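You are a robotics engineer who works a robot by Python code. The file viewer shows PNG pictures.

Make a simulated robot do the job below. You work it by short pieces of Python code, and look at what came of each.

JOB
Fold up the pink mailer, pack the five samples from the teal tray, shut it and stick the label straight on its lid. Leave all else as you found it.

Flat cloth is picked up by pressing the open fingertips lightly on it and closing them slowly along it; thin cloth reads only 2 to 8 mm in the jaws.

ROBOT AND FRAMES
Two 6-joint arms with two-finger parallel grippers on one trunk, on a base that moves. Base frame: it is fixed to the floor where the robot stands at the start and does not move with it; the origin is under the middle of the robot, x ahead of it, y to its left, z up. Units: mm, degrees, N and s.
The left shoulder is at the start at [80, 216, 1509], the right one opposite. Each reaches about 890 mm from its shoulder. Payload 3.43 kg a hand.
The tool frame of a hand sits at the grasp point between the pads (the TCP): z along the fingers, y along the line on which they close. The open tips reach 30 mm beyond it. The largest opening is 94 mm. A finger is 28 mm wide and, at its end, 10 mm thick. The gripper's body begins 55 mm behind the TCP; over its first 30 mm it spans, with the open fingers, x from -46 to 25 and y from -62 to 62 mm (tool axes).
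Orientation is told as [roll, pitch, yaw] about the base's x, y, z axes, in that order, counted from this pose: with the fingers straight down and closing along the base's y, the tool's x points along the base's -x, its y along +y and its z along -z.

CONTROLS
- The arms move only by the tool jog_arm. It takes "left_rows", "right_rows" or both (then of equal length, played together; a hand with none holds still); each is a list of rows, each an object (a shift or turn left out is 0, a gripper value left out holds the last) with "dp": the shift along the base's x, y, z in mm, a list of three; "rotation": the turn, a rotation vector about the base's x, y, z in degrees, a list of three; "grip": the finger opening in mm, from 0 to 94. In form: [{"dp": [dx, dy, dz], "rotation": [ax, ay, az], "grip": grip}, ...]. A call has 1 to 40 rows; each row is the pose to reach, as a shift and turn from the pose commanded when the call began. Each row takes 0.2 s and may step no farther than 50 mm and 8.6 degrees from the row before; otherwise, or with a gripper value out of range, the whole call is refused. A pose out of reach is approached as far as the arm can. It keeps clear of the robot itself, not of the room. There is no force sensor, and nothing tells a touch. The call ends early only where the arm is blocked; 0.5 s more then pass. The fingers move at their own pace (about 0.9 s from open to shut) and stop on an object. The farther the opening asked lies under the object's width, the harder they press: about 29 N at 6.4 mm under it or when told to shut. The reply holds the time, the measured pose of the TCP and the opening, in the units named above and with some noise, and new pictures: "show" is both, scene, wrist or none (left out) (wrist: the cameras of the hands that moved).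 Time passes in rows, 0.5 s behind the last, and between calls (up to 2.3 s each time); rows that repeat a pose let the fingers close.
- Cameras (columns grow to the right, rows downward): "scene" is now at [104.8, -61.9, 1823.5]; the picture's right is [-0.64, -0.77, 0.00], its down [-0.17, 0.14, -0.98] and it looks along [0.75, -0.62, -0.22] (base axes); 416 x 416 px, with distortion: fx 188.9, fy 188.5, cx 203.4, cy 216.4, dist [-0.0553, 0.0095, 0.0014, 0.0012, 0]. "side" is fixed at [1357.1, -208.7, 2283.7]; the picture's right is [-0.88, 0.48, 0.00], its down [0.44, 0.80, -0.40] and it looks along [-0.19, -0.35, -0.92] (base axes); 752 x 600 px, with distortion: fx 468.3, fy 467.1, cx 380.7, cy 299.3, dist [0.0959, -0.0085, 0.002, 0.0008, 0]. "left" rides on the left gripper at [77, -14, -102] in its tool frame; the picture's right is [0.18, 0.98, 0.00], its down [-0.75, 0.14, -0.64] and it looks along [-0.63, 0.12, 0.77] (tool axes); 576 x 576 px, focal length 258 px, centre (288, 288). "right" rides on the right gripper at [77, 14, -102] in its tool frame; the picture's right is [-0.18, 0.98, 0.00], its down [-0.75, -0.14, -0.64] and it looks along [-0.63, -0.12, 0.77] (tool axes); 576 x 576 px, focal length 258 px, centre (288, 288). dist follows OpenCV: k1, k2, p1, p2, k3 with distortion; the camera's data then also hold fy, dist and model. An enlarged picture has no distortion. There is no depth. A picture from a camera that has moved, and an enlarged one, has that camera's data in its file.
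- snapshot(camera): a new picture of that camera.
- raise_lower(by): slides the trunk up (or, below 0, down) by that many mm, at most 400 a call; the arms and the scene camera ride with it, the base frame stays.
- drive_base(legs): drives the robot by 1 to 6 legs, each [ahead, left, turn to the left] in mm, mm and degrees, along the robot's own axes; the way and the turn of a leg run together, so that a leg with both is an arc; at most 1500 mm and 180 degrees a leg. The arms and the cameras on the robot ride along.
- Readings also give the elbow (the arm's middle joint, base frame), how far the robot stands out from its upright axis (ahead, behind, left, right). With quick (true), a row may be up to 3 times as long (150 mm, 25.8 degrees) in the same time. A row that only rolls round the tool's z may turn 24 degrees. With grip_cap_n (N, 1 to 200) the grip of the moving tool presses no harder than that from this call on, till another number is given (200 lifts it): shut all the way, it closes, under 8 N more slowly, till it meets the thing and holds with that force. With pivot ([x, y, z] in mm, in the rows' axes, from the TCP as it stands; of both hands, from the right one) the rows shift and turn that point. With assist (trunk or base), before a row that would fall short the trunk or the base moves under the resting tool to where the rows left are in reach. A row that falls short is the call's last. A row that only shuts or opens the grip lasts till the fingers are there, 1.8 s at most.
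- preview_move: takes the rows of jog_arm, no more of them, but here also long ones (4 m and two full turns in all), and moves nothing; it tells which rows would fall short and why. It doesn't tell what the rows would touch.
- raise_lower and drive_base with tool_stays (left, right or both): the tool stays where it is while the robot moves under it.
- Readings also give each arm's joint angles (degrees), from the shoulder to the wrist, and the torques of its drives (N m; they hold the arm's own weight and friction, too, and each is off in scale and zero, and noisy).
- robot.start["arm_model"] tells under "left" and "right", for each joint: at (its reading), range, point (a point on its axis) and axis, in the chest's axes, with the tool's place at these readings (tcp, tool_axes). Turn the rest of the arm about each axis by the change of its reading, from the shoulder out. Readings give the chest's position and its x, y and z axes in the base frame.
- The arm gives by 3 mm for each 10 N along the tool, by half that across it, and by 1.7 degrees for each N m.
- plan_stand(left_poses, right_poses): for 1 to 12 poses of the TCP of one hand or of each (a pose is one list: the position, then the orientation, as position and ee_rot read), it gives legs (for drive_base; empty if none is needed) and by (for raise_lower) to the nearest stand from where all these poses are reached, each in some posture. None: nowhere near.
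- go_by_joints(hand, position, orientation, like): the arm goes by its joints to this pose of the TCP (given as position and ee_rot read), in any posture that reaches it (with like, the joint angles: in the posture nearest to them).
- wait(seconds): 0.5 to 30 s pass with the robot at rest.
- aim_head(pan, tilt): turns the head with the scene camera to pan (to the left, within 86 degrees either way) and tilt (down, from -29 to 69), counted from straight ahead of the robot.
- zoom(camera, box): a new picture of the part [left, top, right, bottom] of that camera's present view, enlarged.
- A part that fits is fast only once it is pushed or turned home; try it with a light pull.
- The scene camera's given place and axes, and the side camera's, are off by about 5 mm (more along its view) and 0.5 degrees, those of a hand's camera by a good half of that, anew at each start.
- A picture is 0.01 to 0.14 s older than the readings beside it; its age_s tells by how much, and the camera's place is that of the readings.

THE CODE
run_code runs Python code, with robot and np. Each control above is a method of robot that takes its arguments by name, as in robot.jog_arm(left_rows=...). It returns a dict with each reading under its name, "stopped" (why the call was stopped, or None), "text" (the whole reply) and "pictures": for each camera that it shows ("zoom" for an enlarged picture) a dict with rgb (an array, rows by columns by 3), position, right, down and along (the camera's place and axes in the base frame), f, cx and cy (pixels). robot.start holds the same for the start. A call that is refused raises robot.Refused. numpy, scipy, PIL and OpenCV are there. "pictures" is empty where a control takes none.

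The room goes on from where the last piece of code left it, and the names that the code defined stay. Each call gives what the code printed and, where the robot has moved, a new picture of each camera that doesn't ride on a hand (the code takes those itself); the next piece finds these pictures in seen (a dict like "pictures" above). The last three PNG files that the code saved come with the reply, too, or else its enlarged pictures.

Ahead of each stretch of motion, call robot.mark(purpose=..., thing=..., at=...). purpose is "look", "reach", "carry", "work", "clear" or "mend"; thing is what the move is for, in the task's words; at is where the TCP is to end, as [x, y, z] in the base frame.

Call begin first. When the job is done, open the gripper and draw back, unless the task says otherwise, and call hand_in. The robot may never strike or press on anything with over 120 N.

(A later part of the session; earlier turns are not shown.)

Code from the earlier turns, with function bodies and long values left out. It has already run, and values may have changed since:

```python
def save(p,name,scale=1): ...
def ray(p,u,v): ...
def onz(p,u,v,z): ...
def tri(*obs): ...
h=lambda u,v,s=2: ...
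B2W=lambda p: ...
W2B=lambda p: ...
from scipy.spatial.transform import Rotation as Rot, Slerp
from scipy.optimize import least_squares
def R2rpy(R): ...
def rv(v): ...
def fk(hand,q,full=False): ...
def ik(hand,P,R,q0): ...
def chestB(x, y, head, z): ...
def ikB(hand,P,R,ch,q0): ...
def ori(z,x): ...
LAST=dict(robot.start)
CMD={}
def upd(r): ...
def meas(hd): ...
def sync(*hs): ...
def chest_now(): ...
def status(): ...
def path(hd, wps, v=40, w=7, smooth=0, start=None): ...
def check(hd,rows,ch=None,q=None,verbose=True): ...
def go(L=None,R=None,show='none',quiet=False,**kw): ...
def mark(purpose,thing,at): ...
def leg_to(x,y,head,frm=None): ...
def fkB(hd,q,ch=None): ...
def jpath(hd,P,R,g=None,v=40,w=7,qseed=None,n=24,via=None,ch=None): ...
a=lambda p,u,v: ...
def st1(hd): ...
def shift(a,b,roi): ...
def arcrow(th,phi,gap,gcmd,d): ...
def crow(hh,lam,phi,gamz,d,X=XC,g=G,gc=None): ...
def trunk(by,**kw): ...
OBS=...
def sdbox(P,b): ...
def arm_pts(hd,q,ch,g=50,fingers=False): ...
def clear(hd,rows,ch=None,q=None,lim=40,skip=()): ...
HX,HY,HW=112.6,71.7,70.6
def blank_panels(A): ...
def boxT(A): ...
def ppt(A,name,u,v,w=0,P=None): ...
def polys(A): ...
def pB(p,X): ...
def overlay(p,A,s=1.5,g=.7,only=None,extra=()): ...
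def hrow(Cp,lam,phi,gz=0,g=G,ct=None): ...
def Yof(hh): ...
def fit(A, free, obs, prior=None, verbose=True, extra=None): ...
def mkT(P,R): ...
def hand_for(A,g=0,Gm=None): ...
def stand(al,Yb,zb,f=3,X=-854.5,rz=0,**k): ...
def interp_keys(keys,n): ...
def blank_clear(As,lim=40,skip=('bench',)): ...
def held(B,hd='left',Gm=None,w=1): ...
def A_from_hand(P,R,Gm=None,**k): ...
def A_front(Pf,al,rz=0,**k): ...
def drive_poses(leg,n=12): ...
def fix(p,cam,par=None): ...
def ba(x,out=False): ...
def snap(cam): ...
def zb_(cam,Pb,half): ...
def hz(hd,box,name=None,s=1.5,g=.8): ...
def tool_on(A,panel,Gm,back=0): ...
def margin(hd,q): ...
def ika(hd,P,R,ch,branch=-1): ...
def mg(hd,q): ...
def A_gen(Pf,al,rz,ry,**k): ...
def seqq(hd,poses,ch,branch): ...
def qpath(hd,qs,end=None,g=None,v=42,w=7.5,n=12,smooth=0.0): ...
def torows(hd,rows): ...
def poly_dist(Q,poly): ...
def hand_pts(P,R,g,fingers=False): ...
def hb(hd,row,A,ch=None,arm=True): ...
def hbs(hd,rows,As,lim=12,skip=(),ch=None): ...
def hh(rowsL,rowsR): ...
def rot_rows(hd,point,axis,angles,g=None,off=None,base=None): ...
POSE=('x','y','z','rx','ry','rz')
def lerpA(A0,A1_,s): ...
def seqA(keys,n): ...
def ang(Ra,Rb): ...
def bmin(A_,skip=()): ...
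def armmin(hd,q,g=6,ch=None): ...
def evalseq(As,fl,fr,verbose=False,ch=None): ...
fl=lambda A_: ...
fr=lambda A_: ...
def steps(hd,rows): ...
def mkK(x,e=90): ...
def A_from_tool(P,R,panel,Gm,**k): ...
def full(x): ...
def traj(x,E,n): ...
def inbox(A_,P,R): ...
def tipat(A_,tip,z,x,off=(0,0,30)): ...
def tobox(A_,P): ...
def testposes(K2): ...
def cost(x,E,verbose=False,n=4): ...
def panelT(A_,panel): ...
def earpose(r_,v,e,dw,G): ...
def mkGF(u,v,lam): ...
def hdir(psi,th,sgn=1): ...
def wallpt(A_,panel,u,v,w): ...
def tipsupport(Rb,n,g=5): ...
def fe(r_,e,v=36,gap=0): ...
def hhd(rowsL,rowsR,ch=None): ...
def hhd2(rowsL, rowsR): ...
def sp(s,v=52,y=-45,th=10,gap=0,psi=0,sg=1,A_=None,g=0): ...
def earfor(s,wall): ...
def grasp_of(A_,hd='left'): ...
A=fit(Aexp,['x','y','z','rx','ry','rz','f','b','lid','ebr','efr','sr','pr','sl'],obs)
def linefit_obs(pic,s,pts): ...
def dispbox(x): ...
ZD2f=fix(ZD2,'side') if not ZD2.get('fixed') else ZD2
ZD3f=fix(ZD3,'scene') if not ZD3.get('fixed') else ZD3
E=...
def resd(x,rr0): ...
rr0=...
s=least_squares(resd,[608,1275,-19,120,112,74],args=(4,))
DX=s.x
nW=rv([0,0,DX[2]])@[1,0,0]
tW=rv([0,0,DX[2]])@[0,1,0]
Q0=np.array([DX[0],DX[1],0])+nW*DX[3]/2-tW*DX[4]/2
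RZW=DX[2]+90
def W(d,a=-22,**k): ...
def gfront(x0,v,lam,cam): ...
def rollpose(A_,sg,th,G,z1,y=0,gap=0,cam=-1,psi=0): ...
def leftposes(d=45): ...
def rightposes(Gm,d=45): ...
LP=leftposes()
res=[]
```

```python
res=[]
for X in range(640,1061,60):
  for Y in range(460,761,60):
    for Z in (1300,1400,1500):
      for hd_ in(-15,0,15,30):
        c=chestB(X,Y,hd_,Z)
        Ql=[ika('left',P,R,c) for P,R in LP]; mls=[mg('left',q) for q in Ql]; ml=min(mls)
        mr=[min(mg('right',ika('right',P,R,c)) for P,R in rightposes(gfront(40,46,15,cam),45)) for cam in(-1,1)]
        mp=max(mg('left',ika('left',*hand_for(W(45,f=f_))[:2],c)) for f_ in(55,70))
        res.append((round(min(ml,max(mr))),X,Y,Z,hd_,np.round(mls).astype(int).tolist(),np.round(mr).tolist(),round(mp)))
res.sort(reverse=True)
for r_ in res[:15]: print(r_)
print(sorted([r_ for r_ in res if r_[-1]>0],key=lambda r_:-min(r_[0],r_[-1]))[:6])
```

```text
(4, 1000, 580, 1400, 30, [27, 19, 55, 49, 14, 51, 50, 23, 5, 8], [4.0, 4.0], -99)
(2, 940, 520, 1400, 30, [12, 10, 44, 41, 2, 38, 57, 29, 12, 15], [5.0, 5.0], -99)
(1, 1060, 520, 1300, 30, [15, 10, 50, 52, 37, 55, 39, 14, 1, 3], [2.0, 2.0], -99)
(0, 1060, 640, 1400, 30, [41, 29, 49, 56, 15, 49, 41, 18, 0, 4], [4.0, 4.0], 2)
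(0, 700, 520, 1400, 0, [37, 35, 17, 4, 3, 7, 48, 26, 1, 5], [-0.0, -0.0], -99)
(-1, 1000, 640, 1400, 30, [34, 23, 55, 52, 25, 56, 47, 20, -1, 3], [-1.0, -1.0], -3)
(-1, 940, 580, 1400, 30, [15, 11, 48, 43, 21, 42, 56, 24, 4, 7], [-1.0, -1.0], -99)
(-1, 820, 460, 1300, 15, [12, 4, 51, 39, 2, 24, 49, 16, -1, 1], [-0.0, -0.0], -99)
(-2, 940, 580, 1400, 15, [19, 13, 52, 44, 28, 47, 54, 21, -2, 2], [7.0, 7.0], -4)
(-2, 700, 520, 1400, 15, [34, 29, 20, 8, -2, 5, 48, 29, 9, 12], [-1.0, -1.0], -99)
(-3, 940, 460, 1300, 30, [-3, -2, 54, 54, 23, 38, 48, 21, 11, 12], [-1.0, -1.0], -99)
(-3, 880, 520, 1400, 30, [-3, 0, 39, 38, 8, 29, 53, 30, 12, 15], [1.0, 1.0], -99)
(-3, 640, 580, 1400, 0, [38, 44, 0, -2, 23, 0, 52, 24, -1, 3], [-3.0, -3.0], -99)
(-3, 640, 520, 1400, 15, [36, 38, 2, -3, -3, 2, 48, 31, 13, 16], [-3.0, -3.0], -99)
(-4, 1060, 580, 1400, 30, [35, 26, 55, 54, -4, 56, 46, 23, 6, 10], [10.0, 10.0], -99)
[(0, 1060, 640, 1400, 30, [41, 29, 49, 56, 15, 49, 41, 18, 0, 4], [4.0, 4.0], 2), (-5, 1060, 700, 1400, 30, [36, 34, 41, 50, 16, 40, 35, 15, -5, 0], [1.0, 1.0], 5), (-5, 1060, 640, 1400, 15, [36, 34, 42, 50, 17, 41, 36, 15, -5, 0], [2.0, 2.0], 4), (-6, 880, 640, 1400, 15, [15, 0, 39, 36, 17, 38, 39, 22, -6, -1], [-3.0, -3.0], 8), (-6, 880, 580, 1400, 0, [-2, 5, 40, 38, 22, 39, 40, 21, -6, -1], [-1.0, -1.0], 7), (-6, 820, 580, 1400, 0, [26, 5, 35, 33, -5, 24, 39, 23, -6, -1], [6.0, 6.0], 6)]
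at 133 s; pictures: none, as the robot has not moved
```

```python
res=[]
Gs={(lam,cam):gfront(50,46,lam,cam) for lam in(0,) for cam in(-1,1)}
for X in range(700,1061,60):
  for Y in range(520,761,40):
    for hd_ in(-15,0,15,30):
      row=[]
      for Z in (1440,1508):
        c=chestB(X,Y,hd_,Z)
        mls=[mg('left',ika('left',P,R,c)) for P,R in LP]
        mr=[[mg('right',ika('right',P,R,c)) for P,R in rightposes(G_,45)] for G_ in Gs.values()]
        mp=max(mg('left',ika('left',*hand_for(W(45,f=f_))[:2],c)) for f_ in(55,70))
        row.append((np.round(mls).astype(int),np.round(mr).astype(int),round(mp)))
      sc=min(row[1][0][5:].min(),row[1][1].min(1).max(),max(row[0][0][:5].min(),row[1][0][:5].min()))
      res.append((sc,X,Y,hd_,row))
res.sort(key=lambda r_:-r_[0])
for r_ in res[:14]: print(r_[:4],'|',r_[4][0][0].tolist(),r_[4][0][1].tolist(),r_[4][0][2],'|',r_[4][1][0].tolist(),r_[4][1][1].tolist(),r_[4][1][2])
print()
for r_ in sorted(res,key=lambda r_:-min(r_[0],max(r_[4][0][2],r_[4][1][2])))[:8]: print(r_[:4],'|',r_[4][0][0].tolist(),r_[4][0][1].tolist(),r_[4][0][2],'|',r_[4][1][0].tolist(),r_[4][1][1].tolist(),r_[4][1][2])
```

```text
(np.int64(13), 940, 680, 30) | [32, 24, 48, 40, 15, 47, 50, 27, 2, 6] [[38, 7, 8, 24], [35, 7, 8, 24]] 1 | [30, 38, 47, 33, -99, 51, 50, 39, 13, 18] [[48, 18, 20, 35], [30, 18, 20, 28]] -99
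(np.int64(12), 940, 600, 15) | [30, 22, 50, 39, 12, 49, 52, 28, 3, 8] [[39, 16, 21, 25], [33, 16, 21, 25]] -2 | [29, 36, 45, 31, -99, 53, 48, 39, 14, 19] [[50, 29, 16, 36], [27, 29, 16, 28]] -99
(np.int64(12), 940, 640, 15) | [29, 26, 45, 40, 17, 44, 46, 27, 0, 6] [[38, 12, 16, 25], [35, 12, 16, 25]] 5 | [29, 40, 49, 33, -99, 49, 47, 39, 12, 18] [[49, 25, 29, 36], [30, 25, 29, 30]] 1
(np.int64(11), 700, 680, 0) | [20, 41, 26, 18, 18, 18, 35, 30, -1, 4] [[21, 7, 9, 8], [7, 7, 9, 8]] -99 | [20, 38, 31, 32, -99, 32, 26, 43, 11, 16] [[32, 19, 20, 18], [0, 19, 20, 1]] -99
(np.int64(11), 940, 680, 15) | [23, 32, 41, 37, 17, 40, 41, 27, -1, 4] [[39, 10, 13, 25], [38, 10, 13, 25]] 3 | [28, 36, 45, 36, -99, 45, 42, 39, 11, 16] [[50, 22, 25, 37], [33, 22, 25, 33]] 8
(np.int64(11), 940, 720, 30) | [26, 29, 44, 40, 19, 42, 44, 27, -1, 5] [[40, 5, 7, 26], [38, 5, 7, 26]] 3 | [30, 39, 47, 35, -99, 47, 45, 39, 11, 17] [[50, 18, 19, 38], [33, 18, 19, 30]] 0
(np.int64(11), 1000, 680, 15) | [26, 37, 45, 43, 11, 41, 43, 23, -1, 5] [[42, 13, 18, 29], [42, 13, 18, 29]] -4 | [31, 40, 50, 45, -99, 40, 47, 35, 11, 17] [[54, 26, 26, 40], [41, 26, 26, 40]] 4
(np.int64(11), 1000, 720, 30) | [29, 38, 48, 45, 11, 44, 45, 23, 0, 5] [[43, 7, 10, 30], [43, 7, 10, 30]] -4 | [34, 42, 53, 48, -99, 43, 50, 35, 12, 17] [[54, 19, 22, 42], [44, 19, 22, 42]] 5
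(np.int64(10), 700, 640, -15) | [31, 37, 22, 20, 17, 23, 30, 32, -2, 4] [[27, 15, 18, 14], [8, 15, 18, 10]] 13 | [31, 37, 27, 33, -99, 35, 28, 45, 10, 16] [[38, 27, 27, 24], [0, 22, 26, 3]] -99
(np.int64(10), 820, 680, 0) | [22, 21, 23, 16, 13, 25, 26, 26, -2, 4] [[31, 10, 12, 18], [23, 10, 12, 18]] 7 | [22, 12, 28, -4, -99, 29, 24, 41, 10, 16] [[42, 21, 24, 28], [17, 21, 24, 17]] 13
(np.int64(10), 880, 640, 0) | [13, 17, 34, 31, 22, 33, 34, 30, -2, 4] [[37, 15, 20, 23], [28, 15, 20, 23]] 8 | [10, 27, 38, 24, -99, 39, 36, 42, 10, 16] [[47, 28, 20, 33], [22, 28, 20, 24]] 5
(np.int64(10), 880, 760, 30) | [19, 10, 33, 28, 25, 32, 34, 30, -2, 4] [[38, 5, 5, 18], [27, 5, 5, 18]] 10 | [16, 22, 37, 20, -99, 38, 35, 43, 10, 16] [[40, 17, 17, 34], [21, 17, 17, 15]] 6
(np.int64(10), 940, 760, 30) | [20, 30, 40, 35, 13, 38, 38, 27, -2, 4] [[43, 5, 6, 21], [42, 5, 6, 21]] 2 | [25, 33, 43, 37, -99, 43, 39, 39, 10, 16] [[44, 17, 18, 38], [37, 17, 18, 33]] 10
(np.int64(9), 700, 640, 0) | [30, 39, 13, 9, 17, 23, 40, 30, 0, 5] [[23, 10, 11, 10], [7, 10, 11, 9]] -99 | [30, 31, 25, 24, -99, 32, 31, 43, 12, 17] [[33, 21, 23, 19], [0, 21, 23, 2]] -99

(np.int64(10), 700, 640, -15) | [31, 37, 22, 20, 17, 23, 30, 32, -2, 4] [[27, 15, 18, 14], [8, 15, 18, 10]] 13 | [31, 37, 27, 33, -99, 35, 28, 45, 10, 16] [[38, 27, 27, 24], [0, 22, 26, 3]] -99
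(np.int64(10), 820, 680, 0) | [22, 21, 23, 16, 13, 25, 26, 26, -2, 4] [[31, 10, 12, 18], [23, 10, 12, 18]] 7 | [22, 12, 28, -4, -99, 29, 24, 41, 10, 16] [[42, 21, 24, 28], [17, 21, 24, 17]] 13
(np.int64(10), 880, 760, 30) | [19, 10, 33, 28, 25, 32, 34, 30, -2, 4] [[38, 5, 5, 18], [27, 5, 5, 18]] 10 | [16, 22, 37, 20, -99, 38, 35, 43, 10, 16] [[40, 17, 17, 34], [21, 17, 17, 15]] 6
(np.int64(10), 940, 760, 30) | [20, 30, 40, 35, 13, 38, 38, 27, -2, 4] [[43, 5, 6, 21], [42, 5, 6, 21]] 2 | [25, 33, 43, 37, -99, 43, 39, 39, 10, 16] [[44, 17, 18, 38], [37, 17, 18, 33]] 10
(np.int64(9), 760, 680, 0) | [20, 33, 9, 11, 21, 24, 29, 31, -2, 4] [[27, 8, 10, 13], [15, 8, 10, 13]] 11 | [20, 28, 3, 27, -99, 14, 22, 45, 10, 16] [[37, 20, 22, 23], [8, 20, 22, 9]] -99
(np.int64(11), 940, 680, 15) | [23, 32, 41, 37, 17, 40, 41, 27, -1, 4] [[39, 10, 13, 25], [38, 10, 13, 25]] 3 | [28, 36, 45, 36, -99, 45, 42, 39, 11, 16] [[50, 22, 25, 37], [33, 22, 25, 33]] 8
(np.int64(10), 880, 640, 0) | [13, 17, 34, 31, 22, 33, 34, 30, -2, 4] [[37, 15, 20, 23], [28, 15, 20, 23]] 8 | [10, 27, 38, 24, -99, 39, 36, 42, 10, 16] [[47, 28, 20, 33], [22, 28, 20, 24]] 5
(np.int64(8), 880, 680, 15) | [14, 8, 35, 28, 22, 35, 37, 30, -1, 4] [[34, 8, 10, 21], [30, 8, 10, 21]] 11 | [9, 23, 39, 19, -99, 40, 38, 42, 11, 16] [[45, 20, 22, 32], [24, 20, 22, 23]] 7
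at 133 s; pictures: none, as the robot has not moved
```

```python
RD=rv([0,0,DX[2]]);CD=np.array([DX[0],DX[1],0])
def sd_disp(X): return sdbox((np.atleast_2d(X)-CD)@RD,(-60,60,-55,55,900,973))
def sd_label(X): return sdbox((np.atleast_2d(X)-CD)@RD,(-52,52,-88,28,972,976))
def dense(A_,n=14):
    out=[];nm=[]
    for k,X in polys(A_).items():
        E_=np.vstack([X[j]+(X[(j+1)%len(X)]-X[j])*np.linspace(0,1,n)[:,None] for j in range(len(X))]);c=X.mean(0)
        pts=np.vstack([E_,c+(E_-c)*.66,c+(E_-c)*.33]); out.append(pts); nm+=[k]*len(pts)
    return np.vstack(out),np.array(nm)
def bclear(A_,full=False):
    X,nm=dense(A_); D={'disp':sd_disp(X),'label':sd_label(X),'tissue':sdbox(X,OBS['tissue']),'spat':sdbox(X,(850,890,1162,1315,900,907)),'spray':sdbox(X,OBS['spray']),'tray':sdbox(X,OBS['tray']),'card':sdbox(X,OBS['card'])}
    return {k:(round(float(d.min())),str(nm[d.argmin()])) for k,d in D.items() if d.min()<40} if full else min(d.min() for d in D.values())
ANG=dict(f=50,b=42,sr=53,ebr=62,efr=65)
res=[]
for X in range(740,830,10):
  for Y in(1070,1080,1090):
    for rz in(-25,-20,-15,-10,-5,0):
        A_=dict(ANG,x=X,y=Y,z=901,rz=rz); res.append((round(bclear(A_)),X,Y,rz))
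res.sort(reverse=True);print(res[:14])
print(bclear(dict(ANG,x=res[0][1],y=res[0][2],z=901,rz=res[0][3]),True))
for d in(45,35,1): print(d,bclear(W(d,**dict(ANG,b=90-np.degrees(np.arctan(d/70)),f=90 if d<40 else 55,sl=47)),True))
```

```text
[(-1, 800, 1080, -25), (-1, 800, 1070, -25), (-1, 790, 1080, -25), (-1, 790, 1070, -25), (-1, 780, 1070, -25), (-2, 810, 1070, -20), (-2, 800, 1070, -20), (-2, 790, 1070, -5), (-2, 790, 1070, -20), (-2, 780, 1080, -25), (-4, 820, 1070, -25), (-4, 810, 1070, -25), (-5, 800, 1090, -25), (-5, 790, 1090, -25)]
{'disp': (-1, 'il'), 'tissue': (-1, 'back'), 'spat': (12, 'back')}
45 {'disp': (0, 'dr'), 'label': (5, 'lid'), 'tissue': (30, 'front'), 'spat': (-3, 'efr')}
35 {'disp': (0, 'dr'), 'label': (7, 'dr'), 'spat': (2, 'sr')}
1 {'disp': (1, 'sr'), 'label': (9, 'dr'), 'spat': (33, 'sr')}
at 133 s; pictures: none, as the robot has not moved
```

```python
def sd_spat(X):
    a_,b_=np.array([858,1163,903.]),np.array([885,1312,903.]);X=np.atleast_2d(X);t=np.clip((X-a_)@(b_-a_)/((b_-a_)@(b_-a_)),0,1)
    D=X-(a_+t[:,None]*(b_-a_)); return np.hypot(np.maximum(0,np.hypot(D[:,0],D[:,1])-10),np.maximum(0,X[:,2]-907))
def bclear(A_,full=False):
    X,nm=dense(A_); D={'disp':sd_disp(X),'label':sd_label(X),'tissue':sdbox(X,OBS['tissue']),'spat':sd_spat(X),'spray':sdbox(X,OBS['spray']),'tray':sdbox(X,OBS['tray']),'card':sdbox(X,OBS['card'])}
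    return {k:(round(float(d.min())),str(nm[d.argmin()])) for k,d in D.items() if d.min()<40} if full else min(d.min() for d in D.values())
res=[]
for rz in(0,10,20,30,40,50,60):
  best=[]
  for X in range(730,840,10):
    for Y in(1050,1060,1070,1080,1090,1100):
        A_=dict(ANG,x=X,y=Y,z=901,rz=rz); com=Y+57*np.cos(np.radians(rz))
        if com>1085: best.append((round(bclear(A_)),X,Y,rz))
  best.sort(reverse=True);print(best[:4],bclear(dict(ANG,x=best[0][1],y=best[0][2],z=901,rz=rz),True))
  A_=dict(ANG,x=best[0][1],y=best[0][2],z=901,rz=rz,f=55)
  for c in (chest_now(),chestB(860,620,5,1508),chestB(900,640,12,1508)):
      q=ika('left',*hand_for(A_)[:2],c); q2=ika('right',*tool_on(A_,'front',gfront(45,44,10,-1)),c); print('    ',None if q is None else q.round(),round(mg('left',q)),None if q2 is None else q2.round(),round(mg('right',q2)))
```

```text
[(0, 790, 1050, 0), (-1, 780, 1050, 0), (-2, 770, 1050, 0), (-2, 760, 1060, 0)] {'disp': (1, 'dl'), 'label': (0, 'dl'), 'tissue': (4, 'ebr'), 'spat': (17, 'back')}
     [-57.  12.   0.  74. -35. -77. 155.] 17 [-22. -16.   0. 104.  -4. -52. 110.] 50
     [-63.  -9.   0.  99. -35. -80. 154.] 18 [-54. -19.   0. 107. -27. -61. 153.] 19
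     [-65. -13.   0. 102. -34. -77. 150.] 22 [-60. -19.   0. 106. -31. -68. 165.] 7
[(1, 730, 1050, 10), (0, 750, 1050, 10), (0, 740, 1050, 10), (-1, 780, 1050, 10)] {'disp': (12, 'lid'), 'label': (1, 'dl'), 'spat': (19, 'sr')}
     [-53.  11.   0.  76. -36. -80. 160.] 12 [-25. -12.   0. 101.   1. -52. 101.] 52
     [-57. -11.   0. 100. -35. -82. 158.] 14 [-53. -15.   0. 103. -21. -58. 142.] 30
     [-59. -14.   0. 103. -35. -79. 153.] 19 [-58. -14.   0. 103. -27. -63. 153.] 19
[(5, 750, 1050, 20), (4, 730, 1050, 20), (3, 760, 1060, 20), (3, 760, 1050, 20)] {'disp': (21, 'lid'), 'label': (5, 'lid'), 'tissue': (34, 'sr'), 'spat': (11, 'sr')}
     [-54.  21.   0.  61. -36. -83. 171.] 1 [-13. -11.   0. 100.  17. -56.  75.] 55
     [-59.  -2.   0.  91. -36. -89. 167.] 5 [-42. -19.   0. 106.  -7. -52. 116.] 47
     [-61.  -5.   0.  95. -36. -87. 163.] 9 [-48. -20.   0. 107. -16. -54. 132.] 40
[(13, 750, 1050, 30), (11, 760, 1050, 30), (10, 750, 1060, 30), (7, 760, 1060, 30)] {'disp': (25, 'lid'), 'label': (13, 'lid'), 'tissue': (34, 'pr'), 'spat': (19, 'sr')}
     [ -53.   30.    0.   46.  -36.  -84. -178.] -6 [ -7.  -8.   0.  97.  25. -62.  57.] 53
     [-58.   5.   0.  84. -36. -93. 175.] -3 [-32. -19.   0. 106.   8. -52.  91.] 47
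     [-60.   1.   0.  88. -36. -91. 171.] 1 [-38. -21.   0. 108.  -2. -51. 107.] 45
[(17, 760, 1050, 40), (14, 750, 1050, 40), (12, 760, 1060, 40), (11, 770, 1050, 40)] {'disp': (31, 'lid'), 'label': (20, 'lid'), 'tissue': (24, 'sr'), 'spat': (17, 'sr')}
     None -99 [ -1.  -3.   0.  92.  31. -70.  42.] 45
     [ -56.   13.    0.   73.  -35.  -97. -177.] -5 [-21. -17.   0. 105.  21. -58.  67.] 49
     [-59.   9.   0.  78. -35. -95. 179.] -7 [-26. -21.   0. 108.  14. -53.  79.] 45
[(18, 760, 1050, 50), (14, 770, 1050, 50), (14, 750, 1050, 50), (11, 760, 1060, 50)] {'disp': (24, 'lid'), 'label': (22, 'lid'), 'tissue': (18, 'sr'), 'spat': (18, 'sr')}
     None -99 [  2.   3.   0.  85.  35. -76.  30.] 39
     [ -54.   19.    0.   64.  -33.  -98. -169.] 3 [-15. -13.   0. 101.  29. -65.  50.] 50
     [ -57.   16.    0.   69.  -34.  -98. -173.] -1 [-17. -17.   0. 105.  25. -60.  59.] 49
[(9, 760, 1060, 60), (6, 750, 1060, 60), (5, 770, 1060, 60), (4, 760, 1070, 60)] {'disp': (12, 'lid'), 'label': (11, 'lid'), 'tissue': (18, 'sr'), 'spat': (9, 'sr')}
     None -99 [  3.  11.   0.  75.  36. -81.  20.] 34
     [ -50.   28.    0.   50.  -31.  -97. -161.] 11 [-10.  -6.   0.  95.  33. -73.  37.] 42
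     [ -53.   24.    0.   57.  -32.  -98. -165.] 7 [-11. -11.   0. 100.  31. -69.  43.] 46
at 133 s; pictures: none, as the robot has not moved
```

```python
GH=gfront(45,44,10,-1)
SD=[dict(ANG,x=760,y=1052,z=901,rz=rz,f=56) for rz in(35,45)]
res=[]
for X in range(820,1061,40):
  for Y in range(520,741,40):
    for hd_ in(15,22,30,38,45):
        c=chestB(X,Y,hd_,1508)
        ms=[]
        for A_ in SD:
            q=ika('left',*hand_for(A_)[:2],c); m=mg('left',q) if q is not None and q[6]>0 else -99
            if m>0: m=min(m,armmin('left',q,6,c)[0] if False else m)
            ms.append(min(m,mg('right',ika('right',*tool_on(A_,'front',GH),c))))
        Ql=[ika('left',P,R,c) for P,R in LP[5:]]; mls=[mg('left',q) for q in Ql]
        mr=[mg('right',ika('right',P,R,c)) for P,R in rightposes(GH,35)[:3]]
        res.append((round(min(max(ms),min(mls),min(mr)),1),X,Y,hd_,np.round(ms).tolist(),np.round(mls).tolist(),np.round(mr).tolist()))
res.sort(reverse=True)
for r_ in res[:16]: print(r_)
```

```text
(21.5, 1060, 640, 38, [22.0, 12.0], [33.0, 55.0, 38.0, 21.0, 26.0], [47.0, 22.0, 27.0])
(19.5, 1060, 640, 45, [23.0, 13.0], [26.0, 52.0, 40.0, 26.0, 27.0], [45.0, 19.0, 23.0])
(17.8, 1060, 680, 45, [23.0, 13.0], [33.0, 53.0, 37.0, 20.0, 25.0], [47.0, 18.0, 21.0])
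(17.4, 1060, 680, 38, [21.0, 11.0], [39.0, 51.0, 35.0, 17.0, 22.0], [48.0, 20.0, 23.0])
(17.4, 1020, 600, 38, [17.0, 7.0], [31.0, 53.0, 41.0, 26.0, 27.0], [43.0, 22.0, 26.0])
(16.8, 1020, 640, 45, [18.0, 8.0], [33.0, 55.0, 40.0, 24.0, 29.0], [42.0, 17.0, 19.0])
(16.8, 1020, 640, 38, [17.0, 7.0], [39.0, 56.0, 39.0, 20.0, 25.0], [44.0, 19.0, 22.0])
(16.6, 1060, 720, 45, [21.0, 12.0], [39.0, 49.0, 34.0, 17.0, 22.0], [49.0, 17.0, 19.0])
(15.6, 1020, 680, 45, [18.0, 8.0], [40.0, 56.0, 37.0, 19.0, 24.0], [44.0, 16.0, 18.0])
(15.4, 1020, 680, 38, [15.0, 6.0], [44.0, 55.0, 36.0, 16.0, 21.0], [45.0, 17.0, 20.0])
(15.0, 1020, 720, 45, [16.0, 7.0], [45.0, 53.0, 35.0, 16.0, 21.0], [46.0, 15.0, 17.0])
(14.8, 1060, 680, 30, [18.0, 9.0], [42.0, 49.0, 34.0, 15.0, 20.0], [50.0, 23.0, 26.0])
(14.8, 1020, 640, 30, [15.0, 6.0], [44.0, 57.0, 37.0, 17.0, 22.0], [46.0, 22.0, 26.0])
(14.4, 1060, 720, 38, [18.0, 10.0], [40.0, 47.0, 33.0, 14.0, 20.0], [50.0, 19.0, 21.0])
(13.8, 980, 640, 45, [14.0, 4.0], [38.0, 51.0, 41.0, 23.0, 27.0], [38.0, 15.0, 17.0])
(13.7, 980, 600, 45, [14.0, 2.0], [30.0, 49.0, 44.0, 21.0, 18.0], [38.0, 17.0, 19.0])
at 133 s; pictures: none, as the robot has not moved
```

```python
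leg=leg_to(1020,635,38); print(leg)
c0,Rc0=chest_now()
def carried(A_,c1,R1):
    T=mkT(c1,R1)@np.linalg.inv(mkT(c0,Rc0))@boxT(A_); e=Rot.from_matrix(T[:3,:3]).as_euler('yxz',degrees=True)
    return dict(A_,x=T[0,3],y=T[1,3],z=T[2,3],ry=e[0],rx=e[1],rz=e[2])
print(LAST.keys()); print({k:v for k,v in LAST.items() if 'stand' in k or 'out' in k})
```

```text
[17.06794932741351, -298.36014340717173, 37.959186488679215]
dict_keys(['stopped', 'text', 'time_s', 'left_position', 'left_ee_rot', 'left_finger_gap', 'left_joint angles', 'left_joint torques', 'left_elbow', 'right_position', 'right_ee_rot', 'right_finger_gap', 'right_joint angles', 'right_joint torques', 'right_elbow', 'trunk travel left (down, up)', 'robot x, y, heading', 'stands out', 'chest position', 'chest axes', 'head pan, tilt', 'pictures', 'arm_model', "left joints allow a turn about the tool's z of", 'cut short', "right joints allow a turn about the tool's z of"])
{'stands out': [511.0, 377.0, 369.0, 393.0], "left joints allow a turn about the tool's z of": [320.0, -20.0], "right joints allow a turn about the tool's z of": [110.0, -230.0]}
at 133 s; pictures: none, as the robot has not moved
```

```python
ps=drive_poses(leg,8); worst=[]
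for c1,R1 in ps:
    A_=carried(A,c1,R1)
    worst.append((round(bclear(A_)),round(armmin('left',np.array(LAST['left_joint angles']),6,(c1,R1))[0]),round(armmin('right',np.array(LAST['right_joint angles']),30,(c1,R1))[0])))
print(worst,{k:round(v) for k,v in A_.items()})
if min(min(w_) for w_ in worst)>35:
    mark('carry','pink mailer',(mkT(*ps[-1])@np.linalg.inv(mkT(c0,Rc0))@np.r_[CMD['left'][0],1])[:3])
    r=upd(robot.drive_base(legs=[leg])); print(r['stopped'])
    r=upd(robot.wait(seconds=.5)); sync(); status()
    A=A_from_hand(*meas('left'),**{k:v for k,v in A.items() if k not in POSE})
    z1=zb_('scene',[660,1100,1080],330); save(overlay(z1,A,2.4),'a.png',1)
    zs=zb_('side',[620,1100,1060],260); save(overlay(zs,A,1.5),'c.png',1)
```

```text
[(112, 167, 166), (101, 167, 160), (91, 167, 153), (84, 167, 148), (72, 166, 138), (62, 165, 129), (56, 164, 121), (66, 163, 118), (90, 162, 116)] {'f': 41, 'b': 46, 'sr': 53, 'efr': 65, 'ebr': 62, 'x': 594, 'y': 1060, 'z': 1091, 'ry': 7, 'rx': 23, 'rz': 22, 'lid': -2, 'pr': 0, 'sl': 0}
None
t 136.6 chest [1016.1  637.8 1508.1] head 38.96
left P [ 692.7  984.9 1070.3] err [0. 0. 0.] rerr [0. 0. 0.] z [-0.58, 0.77, -0.27] x [0.81, 0.56, -0.16] gap 7.1 q [-42.0, -14.0, 0.0, 107.0, -64.0, -44.0, 149.0] tq [-0.1, 4.27, 0.2, 8.14, -0.67, 0.45, 0.12]
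right P [ 835.1 1099.3 1107.1] err [0. 0. 0.] rerr [0. 0. 0.] z [-0.95, -0.31, 0.07] x [0.22, -0.44, 0.87] gap 30.1 q [21.0, -1.0, 0.0, 88.0, 94.0, -91.0, 58.0] tq [0.38, 9.71, 0.6, 9.48, 1.22, -0.03, 0.05]
at 137 s; pictures: scene, side, a.png, c.png
```

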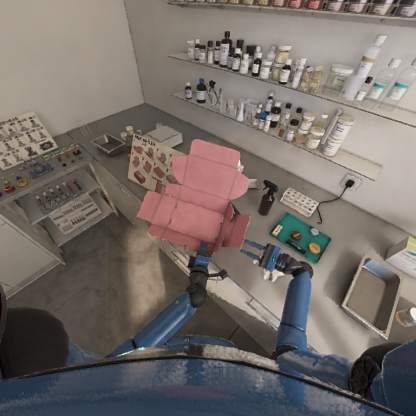

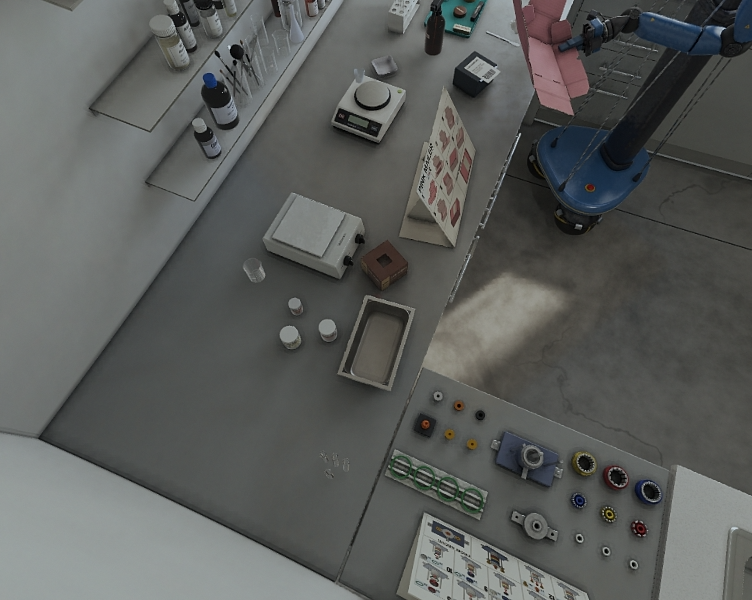

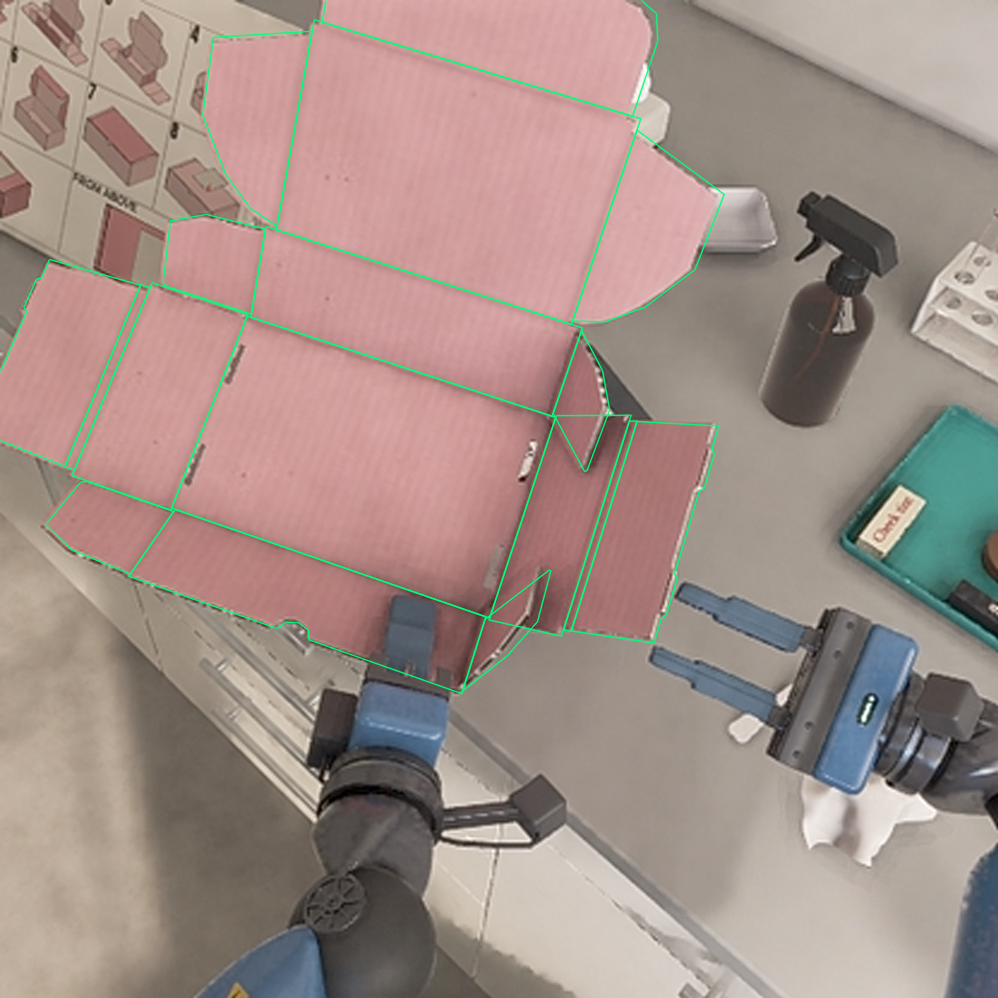

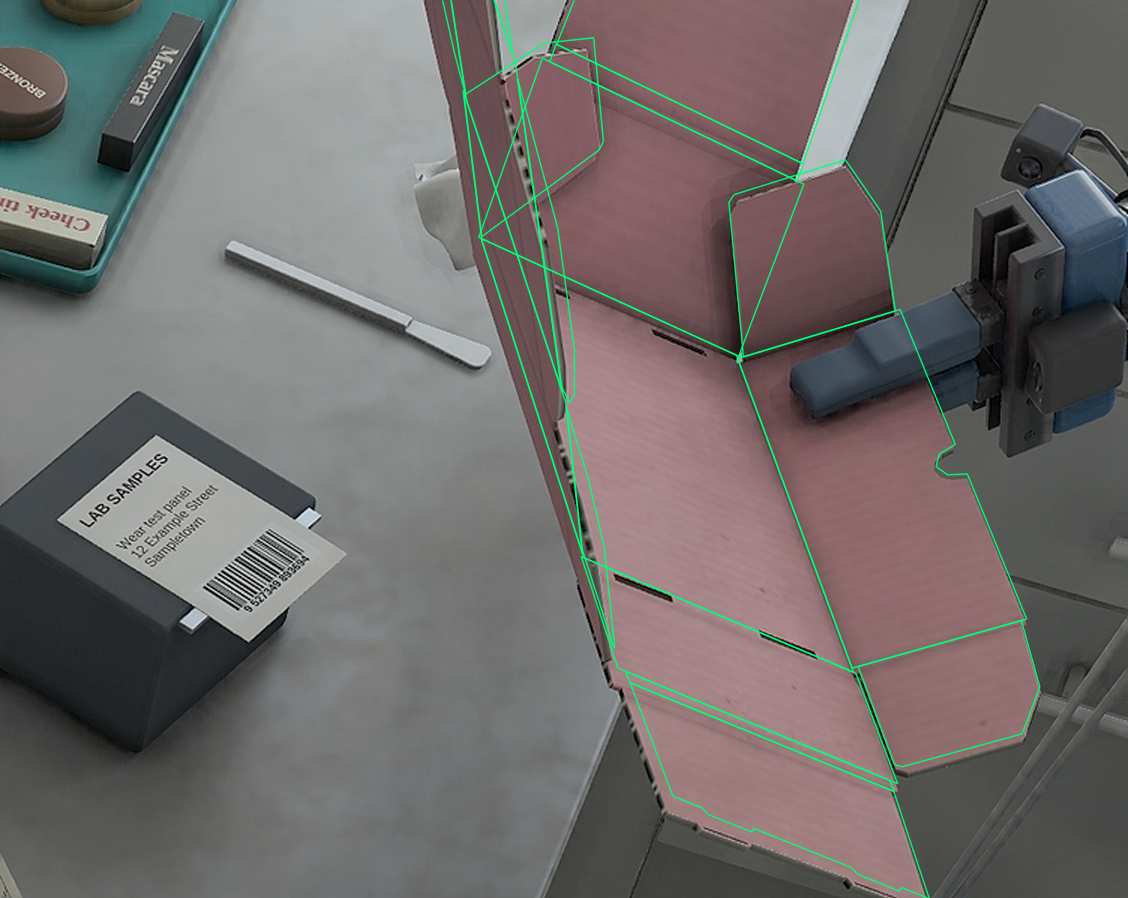

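```python
ch=chest_now()
ANG=dict(f=41,b=45,sr=53,ebr=62,efr=65,lid=-1.5)
Asd=dict(ANG,x=757,y=1052,z=901,rx=0,ry=0,rz=37)
Ahov=dict(Asd,z=945,rx=7,ry=0,y=1048)
Amid=dict(lerpA(A,Ahov,.55),z=1050)
print(bclear(Asd,True),bclear(dict(Asd,b=40),True),bclear(dict(Ahov,b=40,rx=0,z=935),True))
wl=[hand_for(a_) for a_ in seqA([A,Amid,Ahov],[2,2])]
rl=path('left',wl,v=36,w=6,smooth=.4)
As=[A_from_hand(p,r_,**ANG) for p,r_,g in rl]
print([round(bclear(dict(a_,b=40))) for a_ in As])
Q=clear('left',rl+[hand_for(Asd)])
qg=ika('right',*tool_on(dict(Asd,f=50),'front',GH),ch); print('grasp q',qg.round())
for dq in([22,0,0,0,10,-5,0],[28,-2,0,8,20,-10,-10],[30,-8,0,15,25,0,-10]):
    qw=qg+np.array(dq); Pw,Rw=fkB('right',qw,ch); print(Pw,Rw[:,2],tobox(Asd,Pw),armmin('right',qw,30)[0]); hhd2([hand_for(Asd)],[(Pw,Rw,30)]); hbs('right',[(Pw,Rw,30)],Asd,40)
```

```text
{'disp': (32, 'lid'), 'label': (19, 'lid'), 'tissue': (26, 'sr'), 'spat': (17, 'sr')} {'disp': (24, 'lid'), 'label': (8, 'lid'), 'tissue': (26, 'sr'), 'spat': (17, 'sr')} {'label': (37, 'lid'), 'spat': (39, 'sr')}
[115, 119, 111, 98, 88, 76, 50]
left n 8 ikerr 8.1 jump 9 min [-71. -13.   0.  73. -63. -78. 152.] max [-49.   8.   0. 106. -50. -53. 172.] end [-69.   8.   0.  73. -50. -75. 172.]
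  clearances {}
grasp q [-26. -25.   0. 108. -12. -43. 120.]
[ 927.4 1065.4  920.9] [-0.4  0.4 -0.8] [144.1 -91.8  19.9] 47.44630132951421
   L-R {('body', 'body'): (-2, 0), ('body', 'cam'): (-26, 0), ('body', 'fore'): (26, 0), ('body', 'wrist'): (-3, 0), ('body', 'fing'): (23, 0), ('cam', 'body'): (-17, 0), ('cam', 'fore'): (24, 0), ('cam', 'wrist'): (-19, 0), ('cam', 'fing'): (25, 0), ('fore', 'fore'): (-27, 0), ('fore', 'wrist'): (8, 0), ('wrist', 'body'): (-8, 0), ('wrist', 'cam'): (16, 0), ('wrist', 'fore'): (-4, 0), ('wrist', 'wrist'): (-15, 0), ('fing', 'body'): (11, 0), ('fing', 'cam'): (22, 0), ('fing', 'fing'): (27, 0)}
   right to blank {('base', 'fing'): (18.8, 0), ('front', 'body'): (17.1, 0), ('front', 'fing'): (8.6, 0), ('efr', 'body'): (14.0, 0), ('efr', 'fing'): (8.1, 0), ('sr', 'body'): (34.7, 0), ('sr', 'fing'): (-4.0, 0), ('pr', 'body'): (31.8, 0), ('pr', 'fing'): (11.7, 0), ('ir', 'body'): (14.6, 0), ('ir', 'fing'): (14.2, 0)}
[ 931.7 1066.4  961.8] [-0.4  0.4 -0.8] [148.2 -93.6  60.8] 79.54769386244129
   L-R {('body', 'body'): (6, 0), ('body', 'cam'): (4, 0), ('body', 'wrist'): (22, 0), ('body', 'fing'): (25, 0), ('cam', 'body'): (-15, 0), ('cam', 'wrist'): (15, 0), ('cam', 'fing'): (1, 0), ('fore', 'body'): (15, 0), ('fore', 'fore'): (6, 0), ('fore', 'wrist'): (14, 0), ('wrist', 'body'): (-13, 0), ('wrist', 'cam'): (26, 0), ('wrist', 'wrist'): (11, 0), ('fing', 'body'): (29, 0)}
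   right to blank {('base', 'fing'): (36.5, 0), ('front', 'fing'): (16.4, 0), ('efr', 'fing'): (4.1, 0), ('sr', 'fing'): (-0.2, 0), ('pr', 'fing'): (-1.1, 0), ('ir', 'body'): (23.9, 0), ('ir', 'fing'): (-0.9, 0)}
[ 935.4 1064.6 1010.7] [-0.5  0.5 -0.7] [150.  -97.3 109.7] 113.0678424726404
   L-R {('body', 'body'): (-1, 0), ('body', 'fing'): (20, 0), ('cam', 'body'): (-9, 0), ('cam', 'fing'): (8, 0), ('fore', 'body'): (-4, 0), ('fore', 'fore'): (22, 0), ('fore', 'wrist'): (9, 0), ('wrist', 'body'): (-10, 0), ('wrist', 'wrist'): (26, 0), ('wrist', 'fing'): (30, 0)}
   right to blank {('efr', 'fing'): (5.1, 0), ('sr', 'fing'): (24.9, 0), ('pr', 'fing'): (26.7, 0), ('ir', 'fing'): (13.1, 0)}
at 137 s; pictures: none, as the robot has not moved
```

```python
cx_,cy_=ch[0][:2];hd0=38.96
for Z in(1508,1460,1420,1380):
    c=chestB(cx_,cy_,hd0,Z)
    for rz,X in((26,750),(31,752),(37,757)):
        A_=dict(Asd,rz=rz,x=X,y=1050); q=ika('left',*hand_for(A_)[:2],c)
        q2=ika('right',*tool_on(dict(A_,f=55),'front',GH),c)
        lp=[tipat(A_,[-158,-118,14],hdir(-10,-26,-1),(0,.5,1)),tipat(A_,[-100,-60,60],hdir(-10,-26,-1),(0,.5,1)),tipat(A_,[-158,118,22],hdir(10,-26,-1),(0,-.8,1)),tipat(A_,[-100,55,55],hdir(10,-26,-1),(0,-.8,1)),tipat(A_,[-172,0,-18],hdir(0,14,-1),(0,0,1)),tipat(A_,[-105,0,52],hdir(0,0,-1),(0,0,1))]
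        print(Z,rz,q.round(),q2.round(),round(armmin('right',q2,6,c)[0]),[round(mg('left',ika('left',P,R,c))) for P,R in lp],bclear(dict(A_,b=43),True).get('label'))
```

```text
1508 26 [-67.  -2.   0.  84. -49. -66. 162.] [-36. -20.   0. 107. -22. -57. 143.] 94 [5, 8, -99, 12, -99, -99] (12, 'lid')
1508 31 [-68.   2.   0.  79. -50. -70. 167.] [-31. -22.   0. 108. -16. -54. 132.] 87 [6, 10, -99, 24, -99, -99] (14, 'lid')
1508 37 [-69.   7.   0.  73. -51. -75. 172.] [-24. -23.   0. 109.  -7. -51. 116.] 79 [9, 14, -99, 34, -99, -99] (15, 'lid')
1460 26 [-67.  -3.   0.  94. -47. -72. 155.] [-36. -21.   0. 116. -20. -65. 139.] 94 [-2, 2, -99, 24, -99, -99] (12, 'lid')
1460 31 [-68.   1.   0.  90. -48. -76. 160.] [-31. -22.   0. 117. -15. -62. 129.] 87 [0, 5, -99, 26, -99, -99] (14, 'lid')
1460 37 [-69.   6.   0.  84. -49. -81. 165.] [-24. -24.   0. 118.  -6. -59. 114.] 79 [4, 10, 14, 30, -99, 15] (15, 'lid')
1420 26 [-67.  -4.   0. 102. -45. -77. 150.] [-36. -20.   0. 123. -19. -72. 137.] 94 [-6, -1, -99, 20, -99, 5] (12, 'lid')
1420 31 [-68.   0.   0.  97. -47. -81. 154.] [-31. -22.   0. 124. -14. -69. 127.] 87 [-4, 2, 9, 23, -99, 10] (14, 'lid')
1420 37 [-69.   5.   0.  92. -48. -86. 160.] [-24. -24.   0. 126.  -6. -66. 114.] 79 [0, 7, 27, 26, -99, 14] (15, 'lid')
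1380 26 [-67.  -3.   0. 108. -44. -82. 145.] [-36. -19.   0. 130. -18. -79. 134.] 94 [-10, -4, 7, 17, -99, 5] (12, 'lid')
1380 31 [-68.   1.   0. 104. -46. -86. 149.] [-31. -21.   0. 131. -13. -76. 125.] 87 [-7, -1, 22, 19, -99, 9] (14, 'lid')
1380 37 [-69.   6.   0.  98. -48. -91. 154.] [-24. -23.   0. 132.  -6. -74. 113.] 79 [-3, 4, 23, 23, -99, 14] (15, 'lid')
at 137 s; pictures: none, as the robot has not moved
```

```python
Asd=dict(ANG,x=753,y=1049,z=901,rx=0,ry=0,rz=28)
Ahov=dict(Asd,z=942,rx=6,ry=1,y=1046)
Amid=dict(lerpA(A,Ahov,.6),z=1045)
print(bclear(Asd,True),bclear(dict(Asd,b=40),True),bclear(dict(Ahov,b=40,rx=0,z=935),True))
wl=[hand_for(a_) for a_ in seqA([A,Amid,Ahov],[2,2])]
rl=path('left',wl,v=30,w=6,smooth=.4)
As=[A_from_hand(p,r_,**ANG) for p,r_,g in rl]
print([round(bclear(dict(a_,b=40))) for a_ in As])
Q=clear('left',rl+[hand_for(Asd)]); print(Q[:,6].round())
Pg,Rg_=tool_on(dict(Asd,f=52),'front',GH)
Rw=rv([0,0,25])@Rg_; Pw=np.array([1045,1120,1075.])
rr_=path('right',[(CMD['right'][0]+[110,15,0],rv(Rot.from_matrix(Rw@CMD['right'][1].T).as_rotvec(degrees=True)*.35)@CMD['right'][1],30),(Pw,Rw,36)],v=42,w=8,smooth=.4)
print(len(rl),len(rr_)); n=max(len(rl),len(rr_))
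clear('right',rr_); hbs('right',rr_,As,40); hhd2(rl+[hand_for(Asd)],rr_); steps('left',rl); steps('right',rr_)
```

```text
{'disp': (30, 'lid'), 'label': (20, 'lid'), 'tissue': (33, 'pr'), 'spat': (15, 'sr')} {'disp': (19, 'lid'), 'label': (11, 'lid'), 'tissue': (33, 'pr'), 'spat': (15, 'sr')} {'label': (34, 'lid'), 'spat': (36, 'sr')}
[107, 120, 113, 105, 94, 83, 69, 46]
left n 9 ikerr 0.0 jump 7 min [-70. -14.   0.  82. -63. -71. 150.] max [-47.  -0.   0. 107. -50. -50. 167.] end [-68.  -0.   0.  82. -50. -68. 164.]
  clearances {}
[150. 151. 152. 153. 156. 160. 163. 167. 164.]
8 9
right n 9 ikerr 0.0 jump 7 min [  27.  -17.    0.   95.   38. -106.   36.] max [ 47.  -3.   0. 128.  87. -95.  59.] end [ 47. -17.   0. 128.  38. -99.  36.]
  clearances {}
   right to blank {('ir', 'fing'): (34.7, 5)}
   L-R {}
  steps left 27.1 2.9
  steps right 35.2 7.8
at 137 s; pictures: none, as the robot has not moved
```

```python
mark('carry','pink mailer: to the bench, to change hands',hand_for(Asd)[0])
r=go(L=rl,R=rr_)
A=A_from_hand(*meas('left'),**ANG)
z1=zb_('scene',[730,1080,960],300); save(overlay(z1,A,2.4),'a.png',1)
zs=zb_('side',[700,1100,960],260); save(overlay(zs,A,1.5),'c.png',1)
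p4=snap('right'); save(overlay(p4,A,1.5),'b.png',1)
```

```text
t 138.3 chest [1016.   638.1 1508.1] head 38.95
left P [ 797.9  982.3 1041.3] err [-66.8   0.6  81.4] rerr [ 5.3  5.  -1.4] z [-0.55, 0.7, -0.46] x [0.81, 0.57, -0.12] gap 7.1 q [-62.0, -9.0, 0.0, 104.0, -58.0, -67.0, 153.0] tq [0.29, 5.29, 0.11, 7.88, -0.93, 0.46, 0.04]
right P [ 978.9 1117.3 1097.9] err [-66.1  -2.7  22.9] rerr [-20.   23.2   6.6] z [-0.86, -0.09, -0.5] x [-0.26, -0.77, 0.59] gap 32.3 q [43.0, -8.0, 0.0, 115.0, 63.0, -107.0, 53.0] tq [0.39, 6.45, 0.57, 9.31, 1.09, 0.34, 0.08]
at 139 s; pictures: scene, side, a.png, c.png, b.png
```

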